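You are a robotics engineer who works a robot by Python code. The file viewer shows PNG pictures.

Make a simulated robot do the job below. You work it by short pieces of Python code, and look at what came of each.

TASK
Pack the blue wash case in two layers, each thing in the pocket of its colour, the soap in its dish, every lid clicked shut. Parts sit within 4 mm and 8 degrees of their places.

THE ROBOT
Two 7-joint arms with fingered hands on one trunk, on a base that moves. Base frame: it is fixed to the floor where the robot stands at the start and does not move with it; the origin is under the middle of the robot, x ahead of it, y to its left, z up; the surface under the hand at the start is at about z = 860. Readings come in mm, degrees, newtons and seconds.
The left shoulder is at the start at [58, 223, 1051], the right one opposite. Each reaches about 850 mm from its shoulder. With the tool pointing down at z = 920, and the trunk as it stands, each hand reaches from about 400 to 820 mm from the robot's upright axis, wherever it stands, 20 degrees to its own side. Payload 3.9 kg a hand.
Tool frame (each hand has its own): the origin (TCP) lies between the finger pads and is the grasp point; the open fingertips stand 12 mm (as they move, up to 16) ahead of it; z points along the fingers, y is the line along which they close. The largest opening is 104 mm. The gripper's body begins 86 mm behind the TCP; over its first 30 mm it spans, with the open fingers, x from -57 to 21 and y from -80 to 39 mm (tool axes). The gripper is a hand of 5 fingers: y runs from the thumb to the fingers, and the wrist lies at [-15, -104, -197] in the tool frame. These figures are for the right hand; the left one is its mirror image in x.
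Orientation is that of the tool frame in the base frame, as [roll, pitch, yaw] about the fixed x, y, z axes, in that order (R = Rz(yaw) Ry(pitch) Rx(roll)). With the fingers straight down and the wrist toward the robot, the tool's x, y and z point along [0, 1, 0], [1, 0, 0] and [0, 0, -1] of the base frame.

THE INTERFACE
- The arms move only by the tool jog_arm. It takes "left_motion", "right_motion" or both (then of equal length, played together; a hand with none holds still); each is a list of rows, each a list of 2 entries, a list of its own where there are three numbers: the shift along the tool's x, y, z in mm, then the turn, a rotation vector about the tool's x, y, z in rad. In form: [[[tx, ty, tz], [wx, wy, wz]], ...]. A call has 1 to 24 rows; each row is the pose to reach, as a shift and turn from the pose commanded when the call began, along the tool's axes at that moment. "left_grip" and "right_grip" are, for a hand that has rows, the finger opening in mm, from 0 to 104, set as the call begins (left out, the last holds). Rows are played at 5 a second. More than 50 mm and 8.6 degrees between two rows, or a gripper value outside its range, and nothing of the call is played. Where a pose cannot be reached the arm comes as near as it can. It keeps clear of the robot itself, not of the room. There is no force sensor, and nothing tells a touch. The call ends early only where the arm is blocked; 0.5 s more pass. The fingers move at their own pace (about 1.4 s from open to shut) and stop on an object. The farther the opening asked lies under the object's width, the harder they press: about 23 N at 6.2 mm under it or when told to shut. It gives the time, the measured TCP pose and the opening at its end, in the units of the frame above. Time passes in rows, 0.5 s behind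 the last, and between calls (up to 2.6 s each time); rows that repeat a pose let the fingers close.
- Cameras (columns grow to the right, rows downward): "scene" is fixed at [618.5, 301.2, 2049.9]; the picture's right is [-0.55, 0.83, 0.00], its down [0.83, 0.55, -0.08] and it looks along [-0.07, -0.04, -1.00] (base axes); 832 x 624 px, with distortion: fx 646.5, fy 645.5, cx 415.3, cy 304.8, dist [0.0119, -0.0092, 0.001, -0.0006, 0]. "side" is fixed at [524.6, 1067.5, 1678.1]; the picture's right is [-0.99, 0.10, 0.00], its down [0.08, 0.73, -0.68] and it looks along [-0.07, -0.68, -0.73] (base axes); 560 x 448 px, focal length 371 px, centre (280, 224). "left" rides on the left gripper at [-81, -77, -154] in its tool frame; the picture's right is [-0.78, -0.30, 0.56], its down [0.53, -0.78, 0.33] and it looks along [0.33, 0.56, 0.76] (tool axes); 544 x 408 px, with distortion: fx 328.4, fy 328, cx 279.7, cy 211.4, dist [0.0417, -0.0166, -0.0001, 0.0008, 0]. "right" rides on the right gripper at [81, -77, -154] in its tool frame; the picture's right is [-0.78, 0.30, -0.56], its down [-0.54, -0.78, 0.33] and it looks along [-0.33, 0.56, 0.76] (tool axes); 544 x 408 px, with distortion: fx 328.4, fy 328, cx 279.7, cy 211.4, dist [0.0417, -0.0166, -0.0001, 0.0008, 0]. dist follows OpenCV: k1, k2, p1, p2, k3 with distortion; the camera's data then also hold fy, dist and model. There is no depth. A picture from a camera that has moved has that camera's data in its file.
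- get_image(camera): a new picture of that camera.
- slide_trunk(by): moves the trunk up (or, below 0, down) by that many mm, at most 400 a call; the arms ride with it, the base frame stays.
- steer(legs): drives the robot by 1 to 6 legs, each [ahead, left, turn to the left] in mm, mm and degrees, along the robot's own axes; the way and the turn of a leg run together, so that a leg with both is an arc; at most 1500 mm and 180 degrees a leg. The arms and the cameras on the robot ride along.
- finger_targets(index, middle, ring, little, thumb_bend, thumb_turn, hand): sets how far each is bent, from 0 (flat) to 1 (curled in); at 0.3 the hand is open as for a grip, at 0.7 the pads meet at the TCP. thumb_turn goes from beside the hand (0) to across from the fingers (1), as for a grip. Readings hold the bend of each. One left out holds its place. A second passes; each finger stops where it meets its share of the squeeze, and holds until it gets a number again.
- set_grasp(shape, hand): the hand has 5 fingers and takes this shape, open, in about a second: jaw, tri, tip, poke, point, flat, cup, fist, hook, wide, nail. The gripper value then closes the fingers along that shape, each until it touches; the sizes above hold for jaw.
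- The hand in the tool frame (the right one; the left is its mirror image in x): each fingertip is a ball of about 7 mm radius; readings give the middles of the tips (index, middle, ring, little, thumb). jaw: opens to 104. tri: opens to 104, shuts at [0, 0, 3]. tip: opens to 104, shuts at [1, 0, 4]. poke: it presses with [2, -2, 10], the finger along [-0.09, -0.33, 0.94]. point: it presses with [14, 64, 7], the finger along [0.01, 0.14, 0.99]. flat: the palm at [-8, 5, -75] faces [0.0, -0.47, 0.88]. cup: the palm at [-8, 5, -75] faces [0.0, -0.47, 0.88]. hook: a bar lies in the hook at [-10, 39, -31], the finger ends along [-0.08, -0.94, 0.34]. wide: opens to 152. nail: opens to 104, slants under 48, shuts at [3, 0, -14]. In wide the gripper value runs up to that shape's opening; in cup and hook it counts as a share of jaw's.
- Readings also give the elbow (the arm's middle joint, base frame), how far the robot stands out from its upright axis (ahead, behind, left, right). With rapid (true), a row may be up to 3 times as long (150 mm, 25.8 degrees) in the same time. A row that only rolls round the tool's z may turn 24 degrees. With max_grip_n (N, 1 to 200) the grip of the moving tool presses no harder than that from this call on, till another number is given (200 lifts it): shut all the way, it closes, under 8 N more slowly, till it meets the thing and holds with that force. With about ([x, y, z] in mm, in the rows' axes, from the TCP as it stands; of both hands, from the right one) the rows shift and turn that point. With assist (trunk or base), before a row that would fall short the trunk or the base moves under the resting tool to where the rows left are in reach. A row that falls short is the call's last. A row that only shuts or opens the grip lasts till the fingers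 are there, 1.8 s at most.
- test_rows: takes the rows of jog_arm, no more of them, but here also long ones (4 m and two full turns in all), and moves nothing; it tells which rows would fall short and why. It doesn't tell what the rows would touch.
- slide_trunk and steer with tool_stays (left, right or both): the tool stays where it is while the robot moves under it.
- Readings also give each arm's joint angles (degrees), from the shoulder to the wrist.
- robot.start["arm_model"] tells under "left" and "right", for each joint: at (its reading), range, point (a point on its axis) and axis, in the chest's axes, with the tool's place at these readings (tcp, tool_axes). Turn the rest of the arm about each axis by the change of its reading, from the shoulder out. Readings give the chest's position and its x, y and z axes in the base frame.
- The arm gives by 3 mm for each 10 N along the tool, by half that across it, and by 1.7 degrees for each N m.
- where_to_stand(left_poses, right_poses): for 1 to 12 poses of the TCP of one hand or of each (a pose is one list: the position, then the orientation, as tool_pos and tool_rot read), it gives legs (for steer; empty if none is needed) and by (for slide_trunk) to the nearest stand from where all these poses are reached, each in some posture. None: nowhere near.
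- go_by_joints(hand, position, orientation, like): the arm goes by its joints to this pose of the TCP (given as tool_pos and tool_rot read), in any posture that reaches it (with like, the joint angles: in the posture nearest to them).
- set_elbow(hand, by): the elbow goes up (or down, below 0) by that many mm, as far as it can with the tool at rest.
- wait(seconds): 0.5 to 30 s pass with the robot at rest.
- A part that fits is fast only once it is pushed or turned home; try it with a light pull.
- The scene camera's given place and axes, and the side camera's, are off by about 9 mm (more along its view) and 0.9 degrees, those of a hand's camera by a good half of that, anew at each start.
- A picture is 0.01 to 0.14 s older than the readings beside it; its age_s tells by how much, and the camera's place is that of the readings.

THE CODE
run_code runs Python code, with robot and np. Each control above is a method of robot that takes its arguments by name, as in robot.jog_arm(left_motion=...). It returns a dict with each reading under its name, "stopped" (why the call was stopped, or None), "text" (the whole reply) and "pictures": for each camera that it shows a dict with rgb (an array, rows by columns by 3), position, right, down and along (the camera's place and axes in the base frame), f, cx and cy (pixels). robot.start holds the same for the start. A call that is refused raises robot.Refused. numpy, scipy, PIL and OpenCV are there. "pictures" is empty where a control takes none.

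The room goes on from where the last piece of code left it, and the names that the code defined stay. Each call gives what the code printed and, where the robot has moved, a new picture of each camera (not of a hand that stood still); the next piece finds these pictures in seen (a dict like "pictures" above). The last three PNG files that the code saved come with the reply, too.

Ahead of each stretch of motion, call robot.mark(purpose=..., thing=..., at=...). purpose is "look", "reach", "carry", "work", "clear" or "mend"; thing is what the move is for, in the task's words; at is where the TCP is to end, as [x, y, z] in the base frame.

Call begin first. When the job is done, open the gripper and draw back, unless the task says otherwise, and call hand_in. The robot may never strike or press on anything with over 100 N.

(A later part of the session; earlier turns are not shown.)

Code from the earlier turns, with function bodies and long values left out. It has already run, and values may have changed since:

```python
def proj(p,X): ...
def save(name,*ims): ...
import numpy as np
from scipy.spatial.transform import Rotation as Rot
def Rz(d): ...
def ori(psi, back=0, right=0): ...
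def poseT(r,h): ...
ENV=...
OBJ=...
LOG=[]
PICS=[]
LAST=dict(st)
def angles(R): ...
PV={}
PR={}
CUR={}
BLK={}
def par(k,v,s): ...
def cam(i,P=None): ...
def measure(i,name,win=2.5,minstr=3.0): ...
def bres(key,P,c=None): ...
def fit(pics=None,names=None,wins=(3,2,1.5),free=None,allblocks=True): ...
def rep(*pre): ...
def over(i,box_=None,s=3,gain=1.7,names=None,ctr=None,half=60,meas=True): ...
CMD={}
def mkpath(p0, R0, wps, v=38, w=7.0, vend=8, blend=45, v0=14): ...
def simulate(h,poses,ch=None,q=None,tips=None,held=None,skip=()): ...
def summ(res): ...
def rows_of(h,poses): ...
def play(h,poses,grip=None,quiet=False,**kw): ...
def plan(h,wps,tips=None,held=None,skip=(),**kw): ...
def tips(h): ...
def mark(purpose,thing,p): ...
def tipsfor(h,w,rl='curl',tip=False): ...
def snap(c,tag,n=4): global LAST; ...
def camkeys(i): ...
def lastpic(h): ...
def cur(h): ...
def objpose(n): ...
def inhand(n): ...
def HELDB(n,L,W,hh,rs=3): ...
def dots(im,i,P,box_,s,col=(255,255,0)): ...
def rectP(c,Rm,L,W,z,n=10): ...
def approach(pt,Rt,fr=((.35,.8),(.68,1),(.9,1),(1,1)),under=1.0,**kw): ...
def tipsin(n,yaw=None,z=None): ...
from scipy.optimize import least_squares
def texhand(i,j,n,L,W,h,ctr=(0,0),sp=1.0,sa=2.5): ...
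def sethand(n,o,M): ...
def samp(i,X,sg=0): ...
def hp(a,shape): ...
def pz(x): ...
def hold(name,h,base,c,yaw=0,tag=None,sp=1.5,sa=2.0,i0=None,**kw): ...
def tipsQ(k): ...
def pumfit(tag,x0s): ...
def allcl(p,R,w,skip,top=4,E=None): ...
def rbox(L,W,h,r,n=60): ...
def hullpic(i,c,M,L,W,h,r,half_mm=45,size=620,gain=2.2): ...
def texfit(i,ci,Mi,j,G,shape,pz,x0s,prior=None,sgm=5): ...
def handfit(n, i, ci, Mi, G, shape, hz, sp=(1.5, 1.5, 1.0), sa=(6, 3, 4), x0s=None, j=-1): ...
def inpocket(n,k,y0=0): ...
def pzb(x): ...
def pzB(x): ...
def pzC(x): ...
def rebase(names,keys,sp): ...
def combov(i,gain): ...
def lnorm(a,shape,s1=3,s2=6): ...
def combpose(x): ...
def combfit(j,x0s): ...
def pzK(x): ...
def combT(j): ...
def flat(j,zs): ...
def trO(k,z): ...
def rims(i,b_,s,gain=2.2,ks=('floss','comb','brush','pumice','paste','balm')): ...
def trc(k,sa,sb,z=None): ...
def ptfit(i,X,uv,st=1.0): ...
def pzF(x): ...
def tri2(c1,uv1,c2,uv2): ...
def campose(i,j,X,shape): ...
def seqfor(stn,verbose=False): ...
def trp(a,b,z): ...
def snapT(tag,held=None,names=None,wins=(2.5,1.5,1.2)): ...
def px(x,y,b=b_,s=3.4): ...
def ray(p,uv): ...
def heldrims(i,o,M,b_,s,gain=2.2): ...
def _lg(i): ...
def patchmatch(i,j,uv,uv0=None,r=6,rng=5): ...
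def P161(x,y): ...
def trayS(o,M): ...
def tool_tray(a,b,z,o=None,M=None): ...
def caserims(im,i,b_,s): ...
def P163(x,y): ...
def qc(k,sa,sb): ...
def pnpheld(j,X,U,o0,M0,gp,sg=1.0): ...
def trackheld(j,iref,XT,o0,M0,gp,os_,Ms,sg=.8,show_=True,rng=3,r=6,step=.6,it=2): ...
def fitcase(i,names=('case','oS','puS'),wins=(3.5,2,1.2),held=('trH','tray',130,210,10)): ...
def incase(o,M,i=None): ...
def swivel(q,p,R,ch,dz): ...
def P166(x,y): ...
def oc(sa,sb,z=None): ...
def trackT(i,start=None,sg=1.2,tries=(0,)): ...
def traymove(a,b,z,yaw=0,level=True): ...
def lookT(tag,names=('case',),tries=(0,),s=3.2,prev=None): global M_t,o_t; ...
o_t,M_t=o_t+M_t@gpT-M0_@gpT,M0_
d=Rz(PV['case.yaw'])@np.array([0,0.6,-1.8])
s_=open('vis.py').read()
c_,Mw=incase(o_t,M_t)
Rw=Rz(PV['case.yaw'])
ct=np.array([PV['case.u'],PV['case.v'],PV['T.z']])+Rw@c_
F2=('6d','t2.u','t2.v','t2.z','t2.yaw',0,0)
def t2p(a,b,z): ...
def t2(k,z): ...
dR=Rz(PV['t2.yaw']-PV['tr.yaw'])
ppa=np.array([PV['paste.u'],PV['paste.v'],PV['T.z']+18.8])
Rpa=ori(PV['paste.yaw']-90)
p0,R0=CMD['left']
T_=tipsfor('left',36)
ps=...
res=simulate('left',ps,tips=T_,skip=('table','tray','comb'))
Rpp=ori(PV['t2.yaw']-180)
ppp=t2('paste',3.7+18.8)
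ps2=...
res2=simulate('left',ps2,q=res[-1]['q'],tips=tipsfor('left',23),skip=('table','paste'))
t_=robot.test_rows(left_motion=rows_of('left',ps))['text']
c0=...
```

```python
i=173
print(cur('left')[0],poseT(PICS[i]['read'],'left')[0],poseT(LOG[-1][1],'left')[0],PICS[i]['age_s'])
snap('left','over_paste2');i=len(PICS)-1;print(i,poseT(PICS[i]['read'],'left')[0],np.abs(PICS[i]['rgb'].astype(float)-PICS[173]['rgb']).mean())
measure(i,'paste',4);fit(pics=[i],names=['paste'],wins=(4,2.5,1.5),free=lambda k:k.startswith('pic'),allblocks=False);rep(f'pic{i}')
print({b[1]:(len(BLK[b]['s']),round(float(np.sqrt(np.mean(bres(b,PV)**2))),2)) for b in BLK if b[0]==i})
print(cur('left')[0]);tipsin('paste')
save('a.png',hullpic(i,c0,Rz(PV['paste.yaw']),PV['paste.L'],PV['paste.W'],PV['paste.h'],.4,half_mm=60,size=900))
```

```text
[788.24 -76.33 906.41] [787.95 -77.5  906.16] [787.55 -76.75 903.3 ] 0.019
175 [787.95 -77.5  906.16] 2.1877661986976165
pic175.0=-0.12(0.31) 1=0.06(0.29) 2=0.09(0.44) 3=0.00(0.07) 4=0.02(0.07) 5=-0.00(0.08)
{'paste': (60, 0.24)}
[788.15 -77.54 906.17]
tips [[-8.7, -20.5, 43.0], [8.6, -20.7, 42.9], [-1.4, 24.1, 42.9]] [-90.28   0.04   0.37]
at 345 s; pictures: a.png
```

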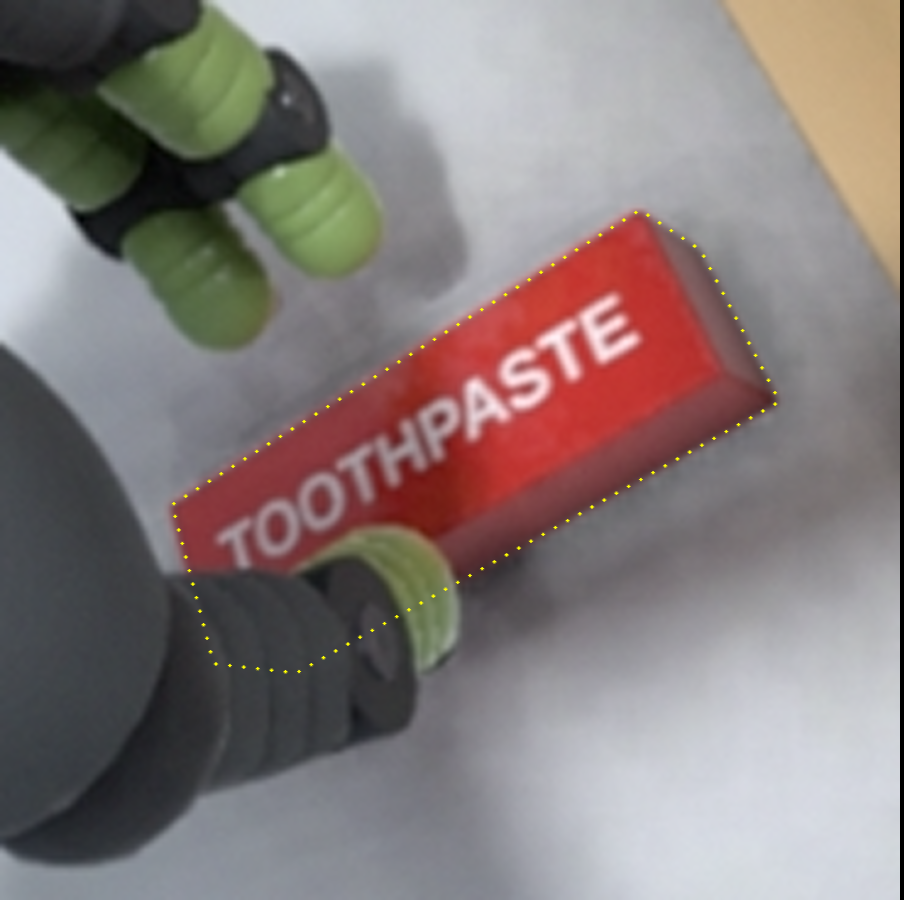

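```python
mark('reach','toothpaste',ppa)
approach(ppa+[0,-0.6,0],Rpa,under=-0.8,grip=34)
snap('left','at_paste');i=len(PICS)-1
measure(i,'paste',4);fit(pics=[i],names=['paste'],wins=(3,2,1.5),free=lambda k:k.startswith('pic'),allblocks=False);rep(f'pic{i}')
print(cur('left')[0]-ppa);tipsin('paste')
```

```text
d [  0.78  -1.55 -26.5 ] [ 0.04  0.37 -0.41]
left p [789.  -79.1 878. ] ang [-90.9   0.1   0.1] w 32.7 q [  88   80 -123   92  102  -19  -19] elb [ 757.  268. 1249.] clr (75.9, 'board', 3)
   lag [-0.75  0.9   1.63] [-0.14 -0.47  0.21]
pic176.0=0.19(0.28) 1=-0.11(0.27) 2=0.03(0.44) 3=-0.01(0.07) 4=-0.02(0.07) 5=0.01(0.08)
[ 0.69 -0.96 -0.53]
tips [[-8.7, -24.8, 13.9], [10.1, -25.2, 14.3], [0.6, 23.3, 15.1]] [-90.79   0.09   0.22]
at 347 s; pictures: scene, left, side
```

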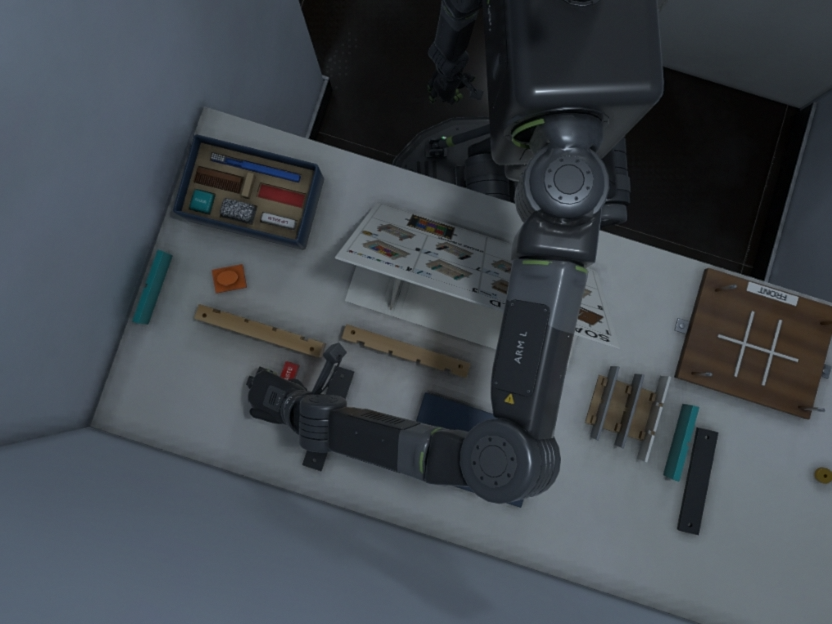

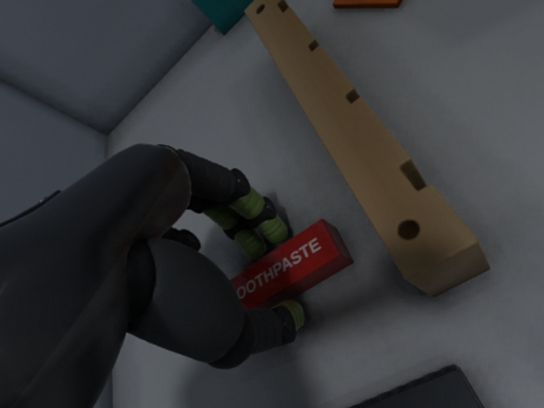

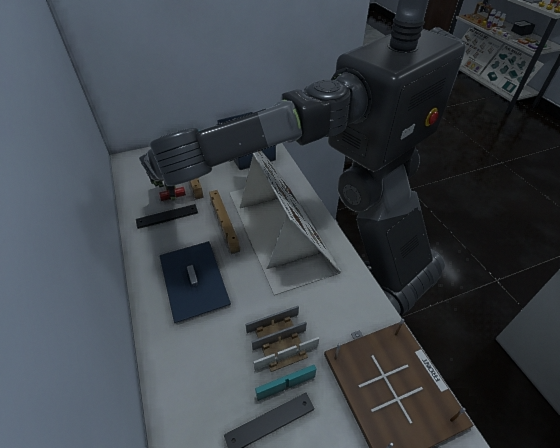

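```python
p,R=CMD['left']
play('left',[(p,R)],grip=0,max_grip_n=10);tips('left')
snap('left','paste_gripped');i=len(PICS)-1
for k,k0 in zip(camkeys(i)[6:],camkeys(176)[6:]):PV[k]=PV[k0]
pc,Rc=cur('left')
PV.setdefault('paste.h',18.7)
nH=hold('paste','left',CUR['paste'],c0,yaw=PV['paste.yaw'],i0=i)
print(CUR[nH]);CUR['paste']['t']=(0,176)
measure(i,nH,3);fit(pics=[i],names=[nH],wins=(3,2,1.2),free=lambda k:k.startswith(nH),allblocks=False);rep(nH)
c,M=objpose(nH);print((c-c0).round(2),Rot.from_matrix(M).as_rotvec(degrees=True).round(2),inhand(nH)[0]);tipsin('paste')
save('a.png',hullpic(i,c,M,PV['paste.L'],PV['paste.W'],PV['paste.h'],.4,half_mm=55,size=800))
```

```text
left p [789.  -79.  877.9] ang [-90.9   0.1   0.1] w 20.3 q [  88   80 -123   92  102  -19  -19] elb [ 757.  268. 1249.] clr (75.9, 'board', 3)
   lag [-0.73  0.99  1.53] [-0.14 -0.47  0.21]
left bend [0.62, 0.63, 0.99, 1.0, 0.62, 1.0] tips [[-8.8, 18.1, 3.8], [9.6, 17.4, 4.3], [25.1, -6.7, -60.9], [35.4, -6.9, -66.1], [0.1, -16.9, 3.3]] w 20.3
{'u': 0, 'v': 0, 'L': 'paste.L', 'W': 'paste.W', 'z0': 0, 'z1': 'paste.h', 'rho': 'paste.rho', 'cr': 4, 'own': ('paste',), 'sig': 0.7, 'fr': ('tool', 'left', array([[ 1., -0.,  0.],
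       [-0., -1.,  0.],
       [ 0., -0., -1.]]), 'pasteH.x', 'pasteH.y', 'pasteH.z', 'pasteH.rz', 'pasteH.rx', 'pasteH.ry'), 't': (177, 1000000000.0), 'cams': ('left',), 'pad': 1.5}
pasteH.x=-0.73(0.43) y=-0.43(0.52) z=17.80(0.86) rz=-0.12(0.99) rx=0.57(1.78) ry=0.17(1.60)
[ 0.06 -0.42  0.35] [ 0.57  0.16 -0.81] [-0.73 -0.43 17.8 ]
tips [[-8.1, -18.9, 14.3], [10.3, -18.3, 13.9], [0.9, 16.1, 14.8]] [-90.8    0.08   0.22]
at 348 s; pictures: scene, left, side, a.png
```

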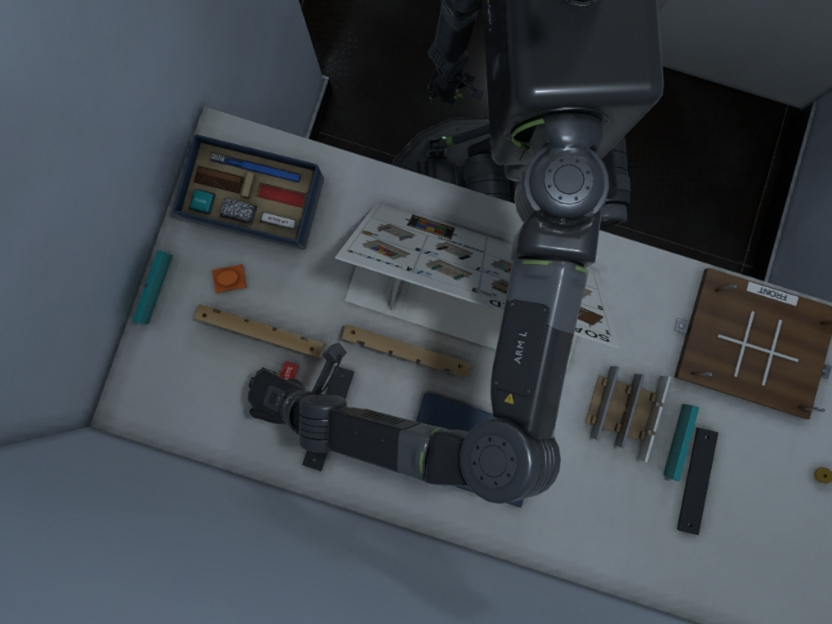

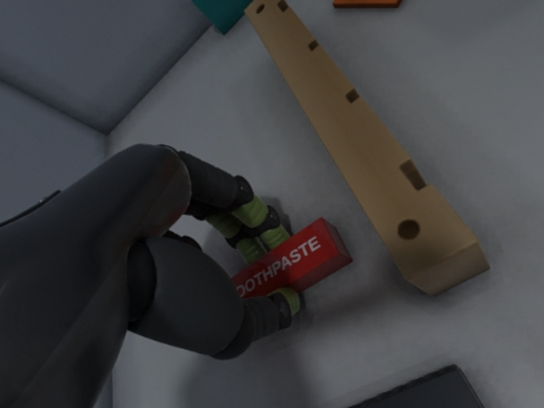

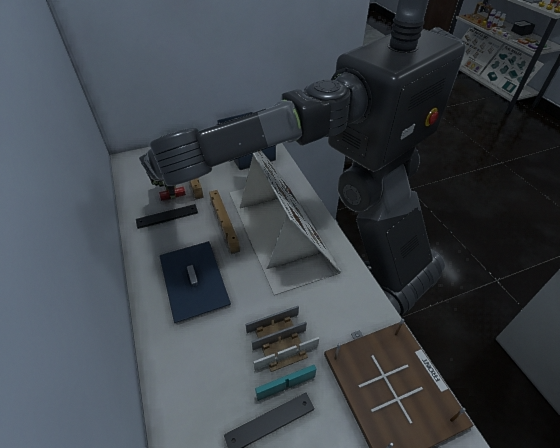

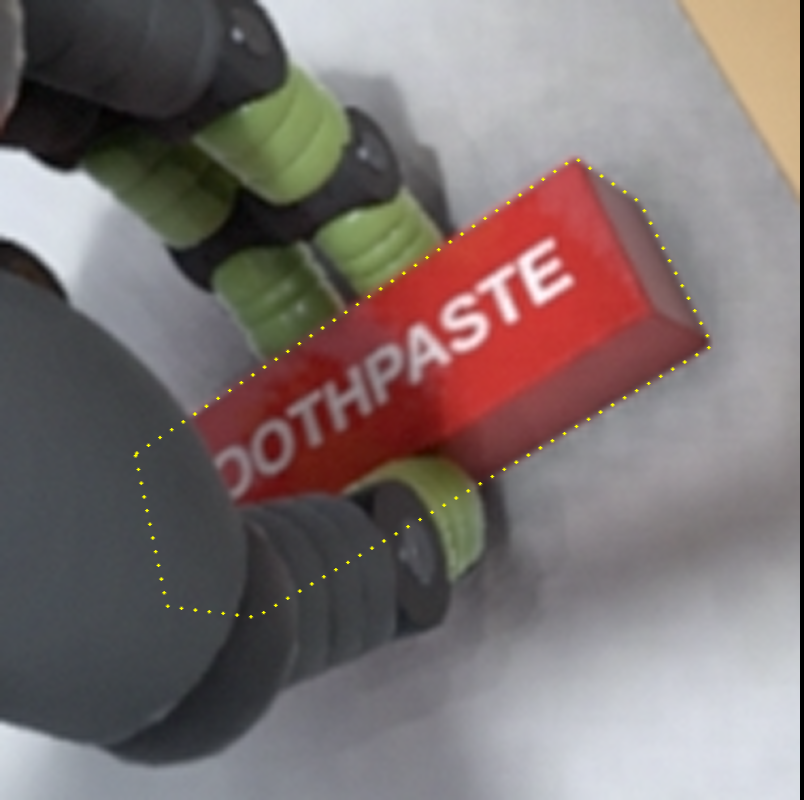

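```python
OBJ.pop('paste',None);EE={**ENV,**OBJ}
o_p,M_p=inhand(nH);M_p=Rc.T@Rz(-0.8);sethand(nH,o_p,M_p);i_p=177
def tool_paste(z):
    Rw=Rz(PV['t2.yaw']-90);R=Rw@M_p.T;return t2('paste',z)-R@o_p,R
p1,R1=tool_paste(9.67+13);print(p1,angles(R1))
p0,R0=CMD['left'];HB=HELDB(nH,79.2,23.2,18.7)
ps=mkpath(p0,R0,[(np.r_[p0[:2],965],R0),(np.array([650,-175,990]),ori(-135)),(np.r_[p1[:2]+[0,-4],990],R1),(p1,R1)],blend=35,v0=10,vend=6)
res=simulate('left',ps,held=HB,skip=('table',));summ(res);print([(r['arm'][0],r['hand'][:2],r['held'][0],round(r['m'])) for r in res])
print(robot.test_rows(left_motion=rows_of('left',ps))['text'][:200])
```

```text
[ 472.04 -181.37  944.74] [-176.91    0.08    0.22]
rows 20 ikerr 0.0 margin 25 arm (59.4, 'board', 19) hand (18.8, 'brushT', 19) held (10.5, 'trayh', 18) other 336 qend [  87   42 -108   93  125  -54  -74]
[(76.3, (47.1, 'bar1'), 25.0, 25), (78.4, (49.3, 'bar1'), 25.0, 26), (80.2, (58.4, 'bar1'), 32.8, 28), (81.4, (64.5, 'bar1'), 44.7, 29), (82.4, (59.3, 'bar1'), 47.8, 30), (83.1, (58.6, 'bar1'), 51.3, 31), (83.7, (61.7, 'bar1'), 55.0, 32), (84.3, (65.4, 'bar1'), 58.5, 33), (84.8, (62.1, 'board'), 62.3, 34), (85.1, (57.8, 'board'), 66.4, 36), (85.3, (50.5, 'board'), 57.6, 37), (85.4, (41.1, 'board'), 40.5, 37), (85.4, (34.7, 'board'), 33.6, 38), (84.5, (33.1, 'board'), 33.5, 39), (83.4, (36.3, 'board'), 36.5, 38), (82.2, (45.3, 'board'), 37.7, 38), (76.6, (46.0, 'case_near'), 26.5, 38), (67.3, (31.9, 'balmT'), 14.4, 39), (62.1, (23.7, 'brushT'), 10.5, 39), (59.4, (18.8, 'brushT'), 10.5, 39)]
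every row is in reach
left fingertips at the last pose, as now bent (base frame): [[484.0, -41.0, 940.0], [490.0, -58.0, 940.0], [518.0, -65.0, 1005.0], [521.0, -76.0, 1011.0], [519.0, -39.0, 941.0]]
at 348 s; pictures: scene, side
```

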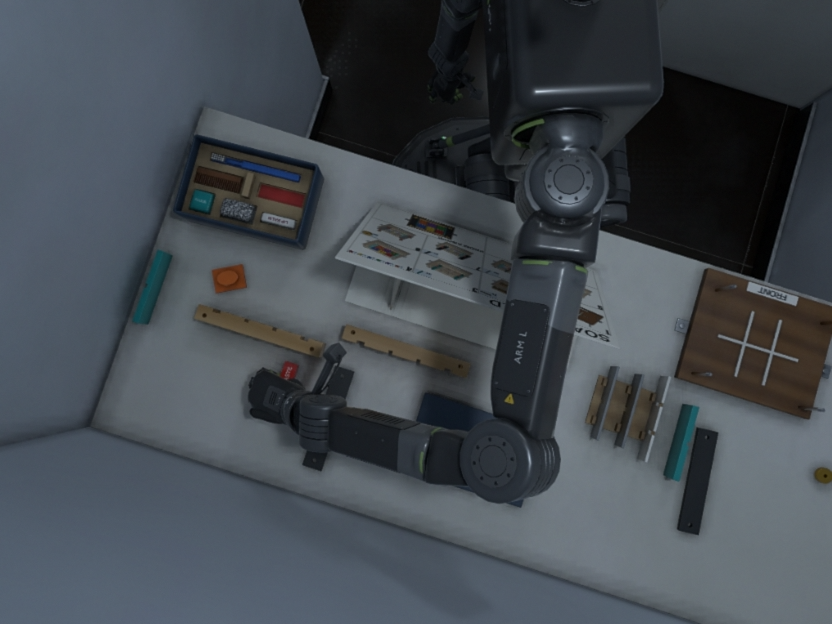

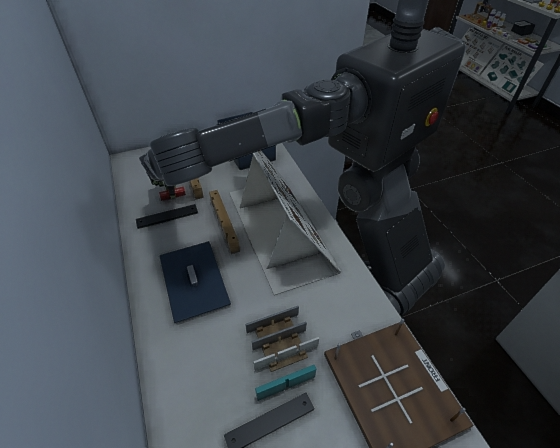

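```python
ps=mkpath(p0,R0,[(np.r_[p0[:2],965],R0),(np.array([650,-190,990]),ori(-135)),(np.r_[p1[:2]+[0,-5],990],R1),(p1,R1)],blend=35,v0=10,vend=6)
summ(simulate('left',ps,held=HB,skip=('table',)))
mark('carry','toothpaste',tool_paste(3.7)[0])
play('left',ps);tips('left')
snap('left','paste_over');i=len(PICS)-1
def rims2(i,b_,s,gain=2.6,im=None):
    im=over(i,b_,s,gain=gain,names=[]) if im is None else im
    for k in ('floss','comb','brush','pumice','paste','balm'):im=dots(im,i,rectP(t2(k,0),Rz(PV['t2.yaw']),PV[f'Q{k}.L'],PV[f'Q{k}.W'],PV['tr.h'],14),b_,s,(255,255,0))
    return caserims(im,i,b_,s)
measure(i,nH,3);fit(pics=[i],names=[nH],wins=(3,2,1.2),free=lambda k:k.startswith(nH),allblocks=False);rep(nH)
fitcase(i,names=('case',),held=(nH,'paste',80,24,19))
save('a.png',rims2(i,(130,40,544,408),3.6))
```

```text
rows 20 ikerr 0.0 margin 25 arm (59.2, 'board', 19) hand (18.8, 'brushT', 19) held (10.4, 'trayh', 18) other 336 qend [  87   42 -107   93  125  -54  -74]
left p [ 471.1 -182.4  944.7] ang [-176.5   -0.3    0.3] w 19.8 q [  87   42 -108   94  124  -53  -73] elb [ 710.   63. 1244.] clr (59.8, 'board', 28)
   lag [-0.97 -1.04 -0.04] [-0.06 -0.38  0.42]
left bend [0.62, 0.62, 1.0, 1.0, 0.62, 1.0] tips [[-8.8, 18.1, 3.8], [9.6, 17.4, 4.3], [25.3, -5.5, -65.5], [36.9, -4.6, -70.4], [0.1, -16.9, 3.3]] w 19.8
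pasteH.x=-0.75(0.46) y=-0.65(0.57) z=17.43(0.88) rz=-0.68(1.01) rx=0.77(1.84) ry=0.09(1.63)
pic178.0=0.09(0.28) 1=-0.10(0.23) 2=-0.15(0.19) 3=0.00(0.06) 4=0.01(0.06) 5=0.01(0.06)
{'pasteH': (48, 0.41, -0.28), 'case': (41, 0.31, 0.02)}
at 353 s; pictures: scene, left, side, a.png
```

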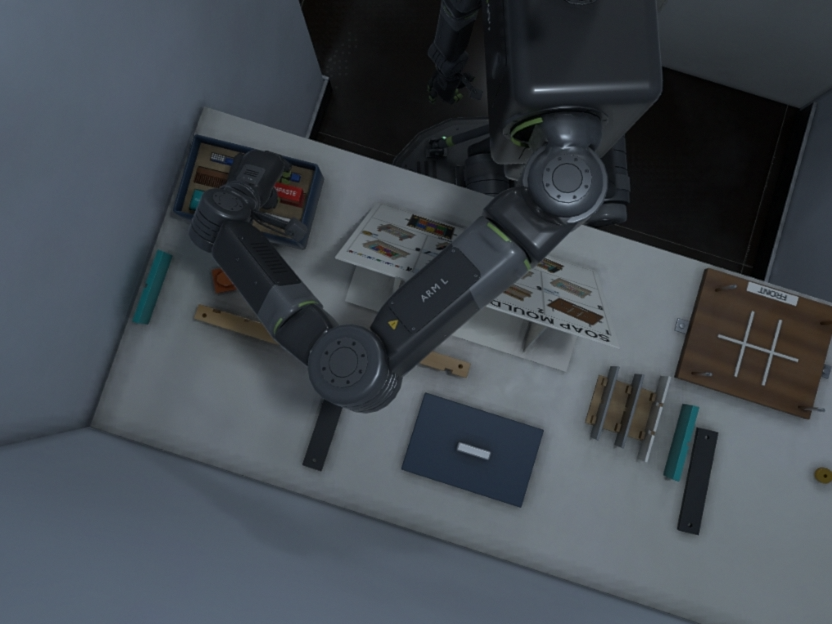

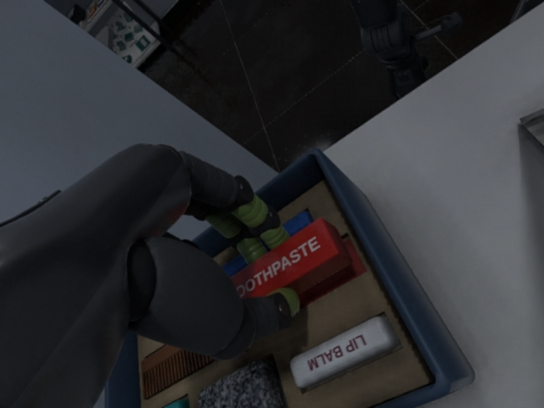

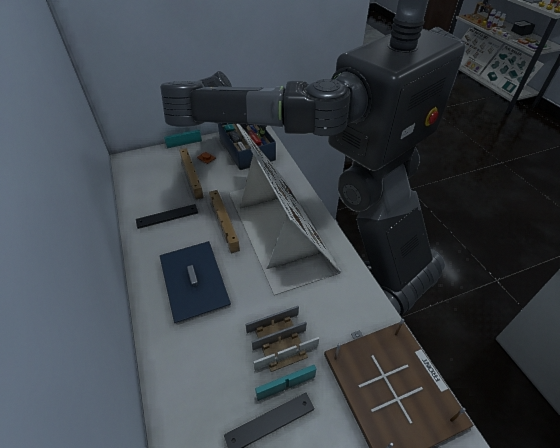

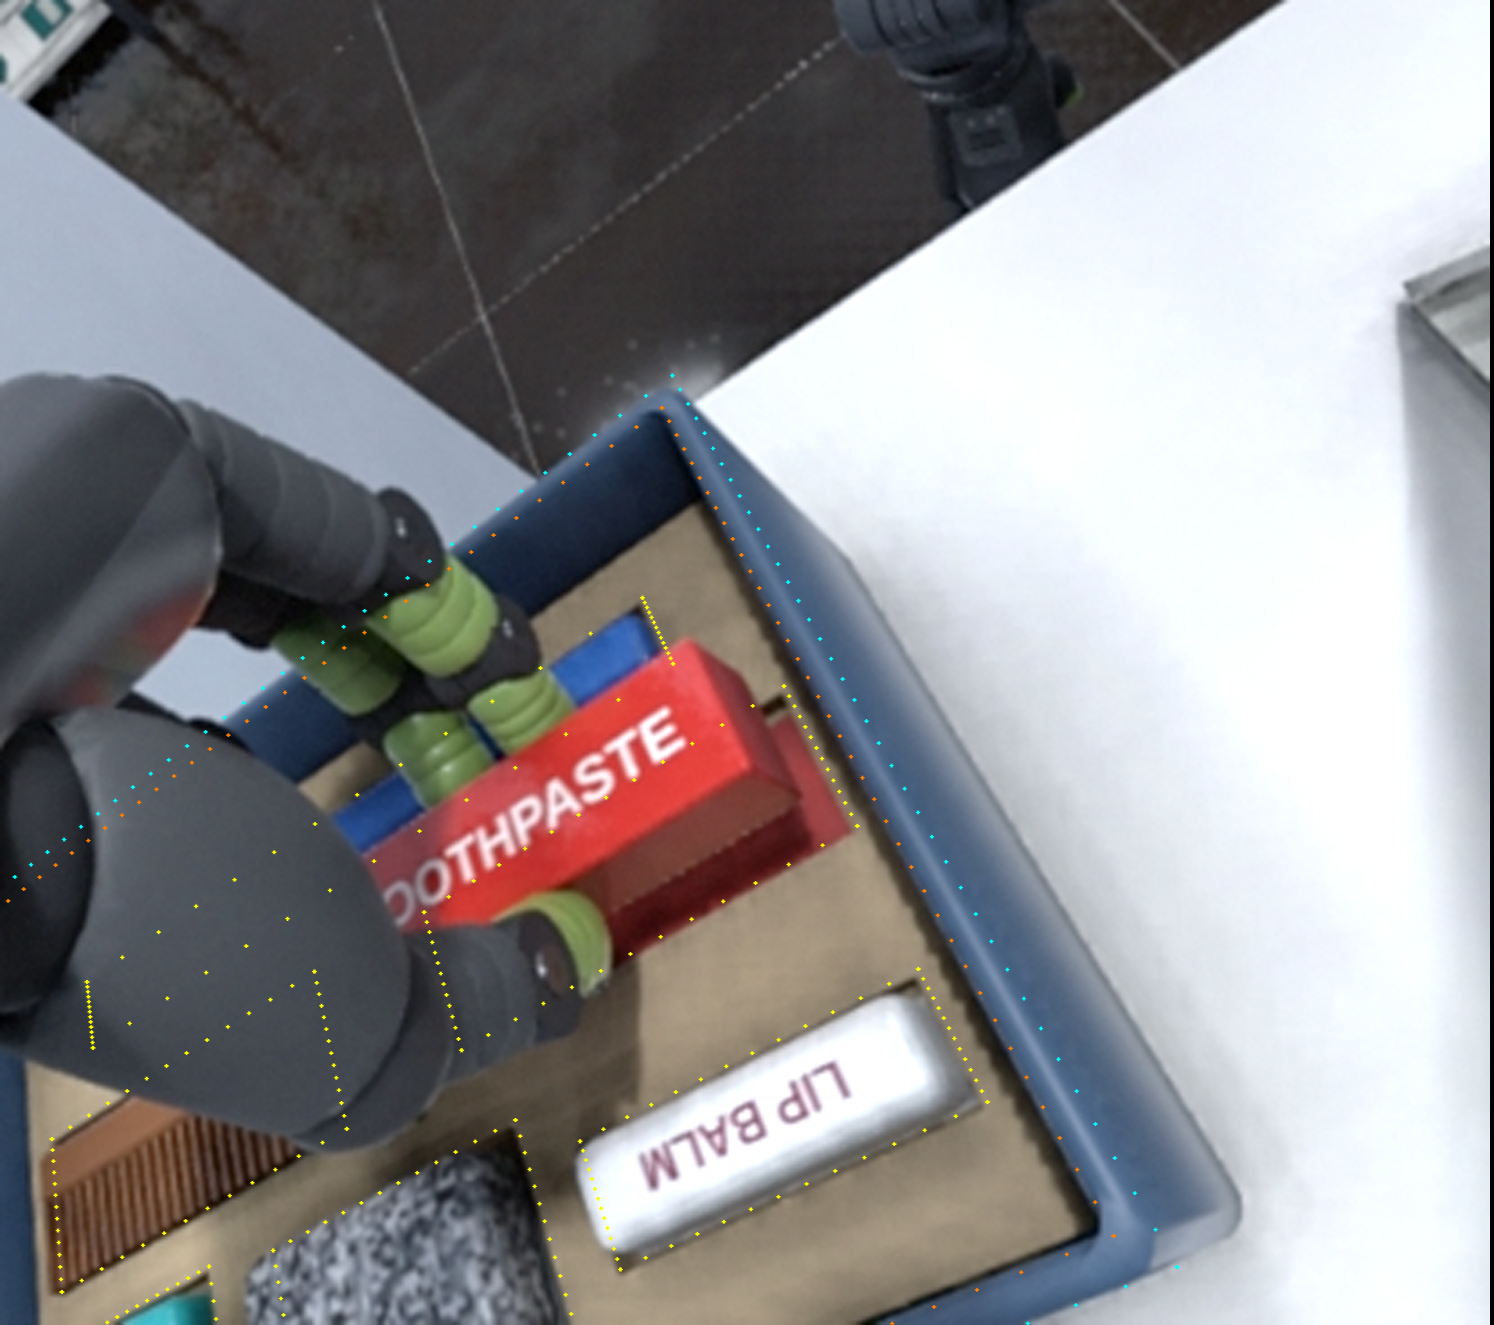

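```python
def Pc(x,y):return px(x,y,b=(130,40),s=3.6)
MP=[(qc('paste',-1,1),(787,694)),(qc('paste',1,1),(852,830)),(qc('balm',-1,1),(916,980)),(qc('balm',1,1),(983,1104)),(qc('balm',1,-1),(620,1273)),(qc('pumice',-1,1),(514,1129)),(qc('brush',-1,1),(641,605)),(qc('floss',-1,1),(209,1274)),(qc('comb',1,-1),(56,1295))]
ks=['t2.u','t2.v','t2.z','t2.yaw'];x0=np.array([PV[k] for k in ks])
def f_(x):
    for k,y in zip(ks,x0+x):PV[k]=y
    return np.r_[(proj(cam(178),np.array([t2p(*m[0]) for m in MP]))-np.array([Pc(*m[1]) for m in MP])).ravel()/.5,x/[1.5,1.5,1,.3]]
r=least_squares(f_,np.zeros(4));f_(r.x);print(r.x,(r.fun[:-4]*.5).round(1))
for k in ks:PR[k]=(PV[k],PR[k][1])
CUR['Q2balm']={**CUR['Q2paste'],'u':'Qbalm.a','v':'Qbalm.b','L':'Qbalm.L','W':'Qbalm.W','own':('tray','balmT'),'lw':1}
N2=['Q2paste','Q2paste_r','N2comb','Q2balm','N2pumice']
fit(pics=[178],names=N2,wins=(1.5,1.2),free=lambda k:k.startswith('t2'),allblocks=False);rep('t2');print(np.array([PV[k] for k in ks])-x0)
print({b[1]:(len(BLK[b]['s']),round(float(np.sqrt(np.mean(bres(b,PV)**2))),2)) for b in BLK if b[0]==178})
def inpocket2():
    c,M=objpose(nH);Rw=Rz(PV['t2.yaw']);d=Rw.T@(c-t2('paste',0));Mw=Rw.T@M
    print('in pocket',d.round(2),Rot.from_matrix(Mw@Rz(90)).as_rotvec(degrees=True).round(2),'corners',[(d+Mw@[sa*39.6,sb*11.6,0]).round(1).tolist() for sa in(-1,1) for sb in(-1,1)])
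    pc,Rc=cur('left');T=np.array(LAST['left_fingertips']);print(' tips',[(Rw.T@(pc+Rc@T[j]-t2('paste',0))).round(1).tolist() for j in(0,1,4)]);return c,M
c,M=inpocket2()
bb2=(200,180,430,408);im=rims2(178,bb2,5.5);im=dots(im,178,np.vstack([rectP(np.zeros(3),np.eye(3),79.2,23.2,z_,16) for z_ in(0,18.7)])@M.T+c,bb2,5.5,(0,255,0));save('a.png',im)
```

```text
[ 0.75 -0.88 -0.47  0.05] [-1.5 -0.4  0.8  0.6 -0.1 -1.2  0.5  1.3 -0.4  0.7 -0.1 -0.9 -0.2 -0.4 -0.3 -0.6  1.4  0.5]
t2.u=484.28(0.09) v=-236.90(0.15) z=904.24(0.28) yaw=3.13(0.05)
[ 0.85 -0.7  -0.03  0.05]
{'pasteH': (48, 0.41), 'case': (41, 0.31), 'Q2paste': (30, 0.42), 'N2comb': (27, 0.1), 'Q2balm': (41, 0.27), 'N2pumice': (15, 0.12)}
in pocket [-1.43  0.68 23.14] [-0.   -1.17 -0.43] corners [[-12.7, 40.4, 22.9], [10.5, 40.2, 23.4], [-13.3, -38.8, 22.9], [9.9, -39.0, 23.4]]
 tips [[-20.3, 8.7, 36.6], [-19.5, -9.7, 36.2], [14.7, -0.0, 37.4]]
at 353 s; pictures: a.png
```

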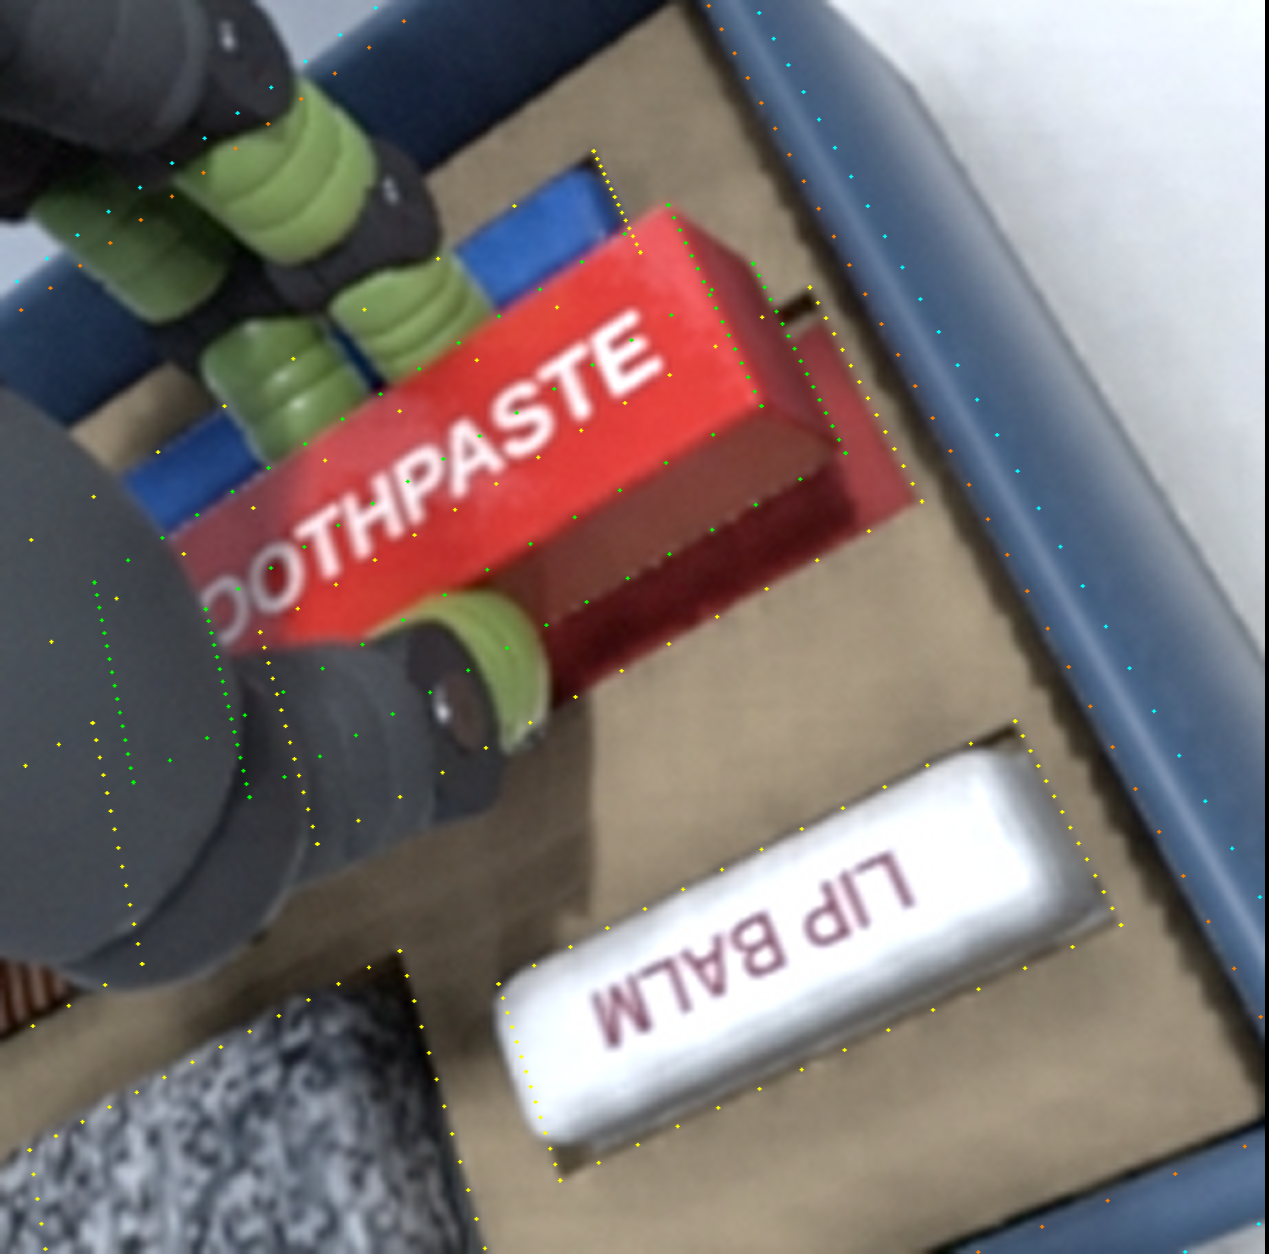

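```python
def pastemove(z,rot=True):
    pc,Rc=cur('left');p0,R0=CMD['left'];c,M=objpose(nH);dR=Rz(PV['t2.yaw']-90)@M.T
    rv=Rot.from_matrix(dR).as_rotvec()*([.5,.5,1] if rot else [0,0,0]);dR=Rot.from_rotvec(rv).as_matrix()
    return t2('paste',z)+dR@(pc-c)-pc,rv
def lookP(tag):
    j=lastpic('left');snap('left',tag);i=len(PICS)-1
    for k,k0 in zip(camkeys(i)[6:],camkeys(j)[6:]):PV[k]=PV[k0]
    measure(i,nH,3);fit(pics=[i],names=[nH],wins=(2,1.2),free=lambda k:k.startswith(nH),allblocks=False);rep(nH)
    fitcase(i,names=['case']+N2,wins=(2.5,1.5,1.2),held=(nH,'paste',80,24,19))
    c,M=inpocket2();im=rims2(i,bb2,5);im=dots(im,i,np.vstack([rectP(np.zeros(3),np.eye(3),79.2,23.2,z_,16) for z_ in(0,18.7)])@M.T+c,bb2,5,(0,255,0));save('a.png',im);return i
d,rv=pastemove(11.0);p0,R0=CMD['left'];print(d,np.degrees(rv))
play('left',[(p0+d*[g_,g_,f_],Rot.from_rotvec(rv*g_).as_matrix()@R0) for f_,g_ in ((.4,.8),(.75,1),(.95,1),(1,1))])
lookP('paste_rim')
```

```text
[  1.65  -0.6  -12.13] [-0.03  0.59  0.43]
left p [ 473.  -181.9  934.2] ang [-176.6    0.2    0.3] w 19.8 q [  86   42 -107   92  124  -53  -74] elb [ 706.   61. 1239.] clr (55.2, 'board', 28)
   lag [-0.71  0.05  1.59] [-0.05 -0.47 -0.12]
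pasteH.x=-0.33(0.46) y=-0.80(0.58) z=17.42(0.89) rz=-1.70(1.03) rx=0.82(1.82) ry=-0.30(1.64)
pic179.0=0.19(0.21) 1=-0.42(0.22) 2=0.80(0.15) 3=-0.02(0.06) 4=0.03(0.06) 5=-0.02(0.04)
{'pasteH': (49, 0.41, -0.28), 'case': (42, 0.19, -0.07), 'Q2paste': (17, 0.46, 0.43), 'N2comb': (27, 0.09, 0.06), 'Q2balm': (42, 0.23, -0.18), 'N2pumice': (16, 0.11, -0.04)}
in pocket [ 0.19 -1.09 11.74] [-0.46 -0.72 -1.43] corners [[-10.4, 38.8, 11.3], [12.8, 38.2, 11.6], [-12.4, -40.4, 11.9], [10.8, -41.0, 12.2]]
 tips [[-16.8, 7.7, 25.3], [-17.9, -11.0, 25.0], [15.8, -2.3, 25.0]]
at 354 s; pictures: scene, left, side, a.png
```

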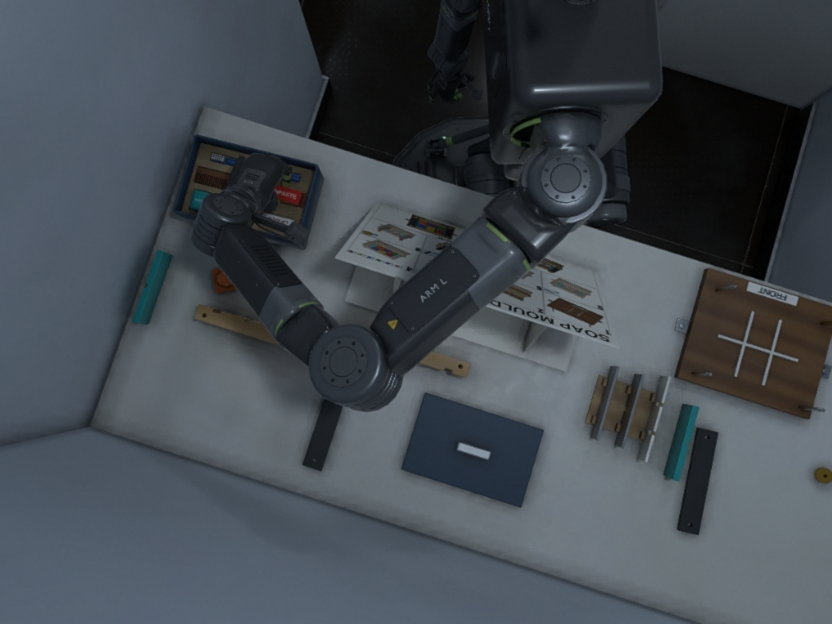

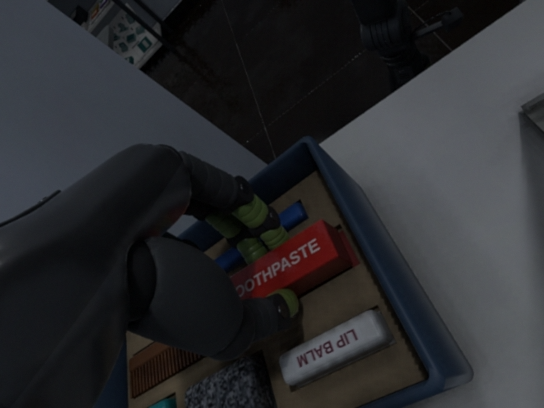

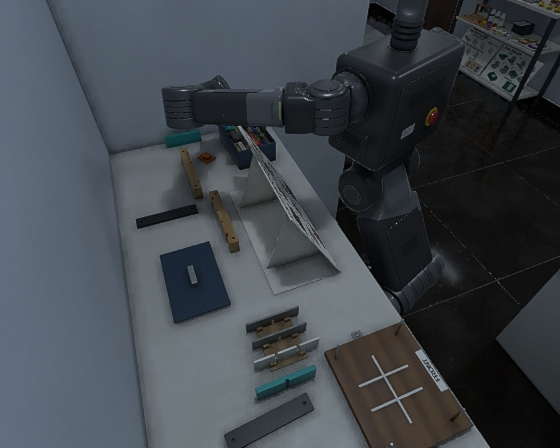

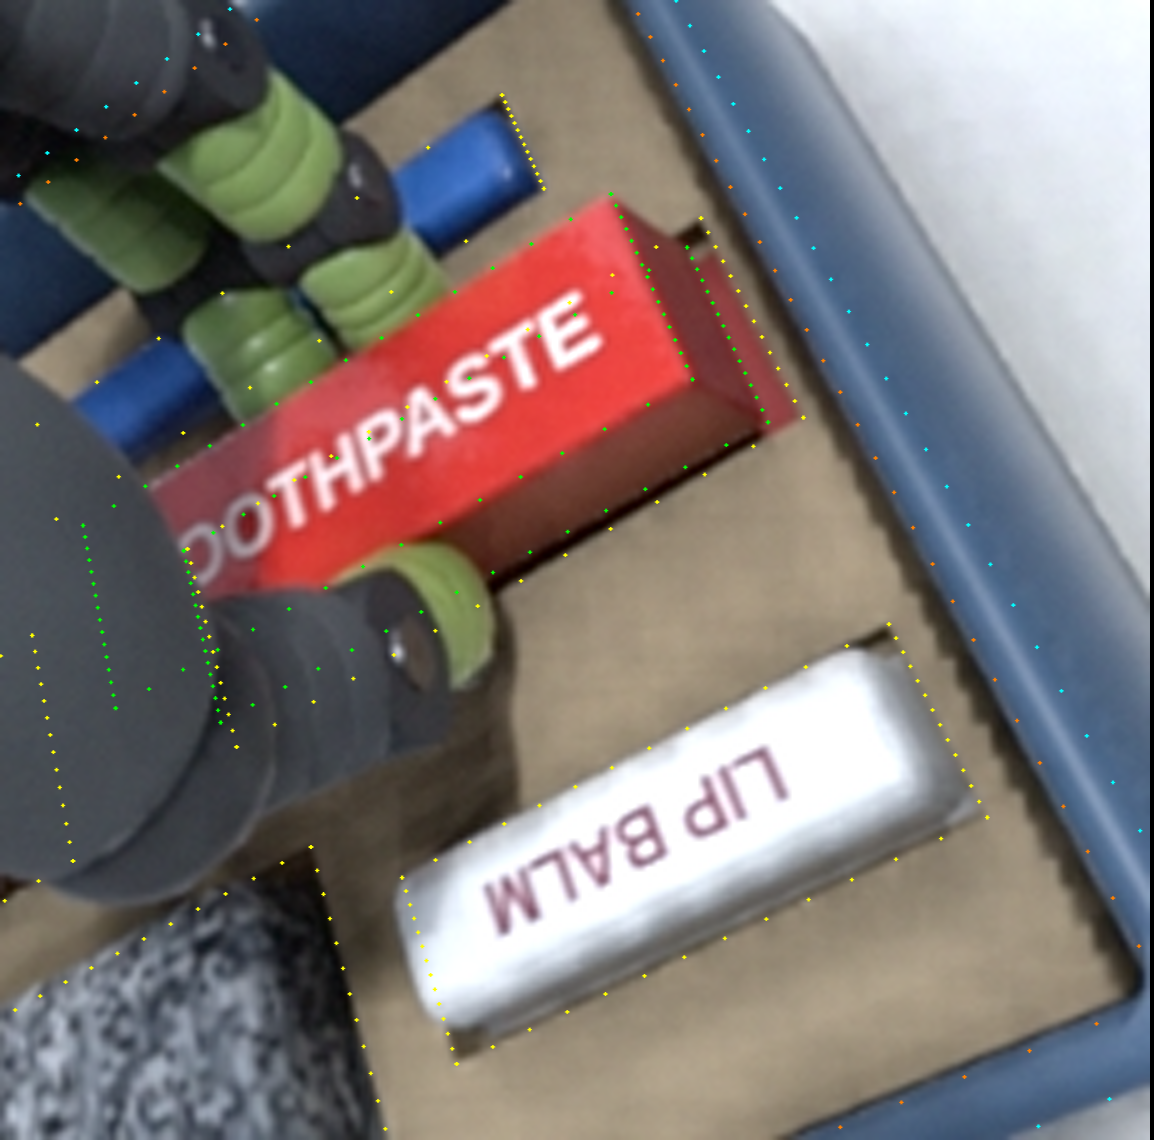

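```python
d,rv=pastemove(4.0);rv[:2]=0;p0,R0=CMD['left'];print(d,np.degrees(rv))
play('left',[(p0+d*[g_,g_,f_],Rot.from_rotvec(rv*g_).as_matrix()@R0) for f_,g_ in ((.1,1),(.5,1),(.9,1),(1,1))]);tips('left')
lookP('paste_down')
```

```text
[-0.13  1.   -7.73] [0.   0.   1.43]
left p [ 473.7 -181.1  926.2] ang [-175.1    0.3    0.4] w 19.7 q [  85   42 -108   92  123  -51  -73] elb [ 711.   64. 1235.] clr (50.9, 'board', 28)
   lag [ 0.17 -0.13  1.32] [-0.15 -0.38 -0.04]
left bend [0.63, 0.63, 1.0, 1.0, 0.62, 1.0] tips [[-9.1, 16.2, 3.9], [8.6, 16.9, 3.9], [25.3, -5.5, -65.5], [36.9, -4.6, -70.4], [0.3, -17.9, 3.0]] w 19.7
pasteH.x=-0.73(1.50) y=-0.46(0.67) z=17.81(0.93) rz=-0.70(1.10) rx=-0.00(1.94) ry=-0.42(1.72)
pic180.0=-0.18(0.20) 1=-0.79(0.21) 2=0.48(0.15) 3=-0.01(0.06) 4=0.00(0.06) 5=0.05(0.04)
{'pasteH': (21, 0.26, 0.03), 'case': (37, 0.28, -0.04), 'Q2paste': (28, 0.18, 0.15), 'N2comb': (23, 0.12, 0.11), 'Q2balm': (42, 0.36, -0.3), 'N2pumice': (14, 0.14, -0.12)}
in pocket [-0.34  0.27  4.74] [-0.57  0.19  1.07] corners [[-12.7, 39.6, 4.4], [10.5, 40.1, 4.3], [-11.2, -39.5, 5.2], [12.0, -39.1, 5.1]]
 tips [[-17.2, 8.2, 18.7], [-17.3, -9.5, 18.8], [17.2, -0.1, 19.5]]
at 355 s; pictures: scene, left, side, a.png
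```

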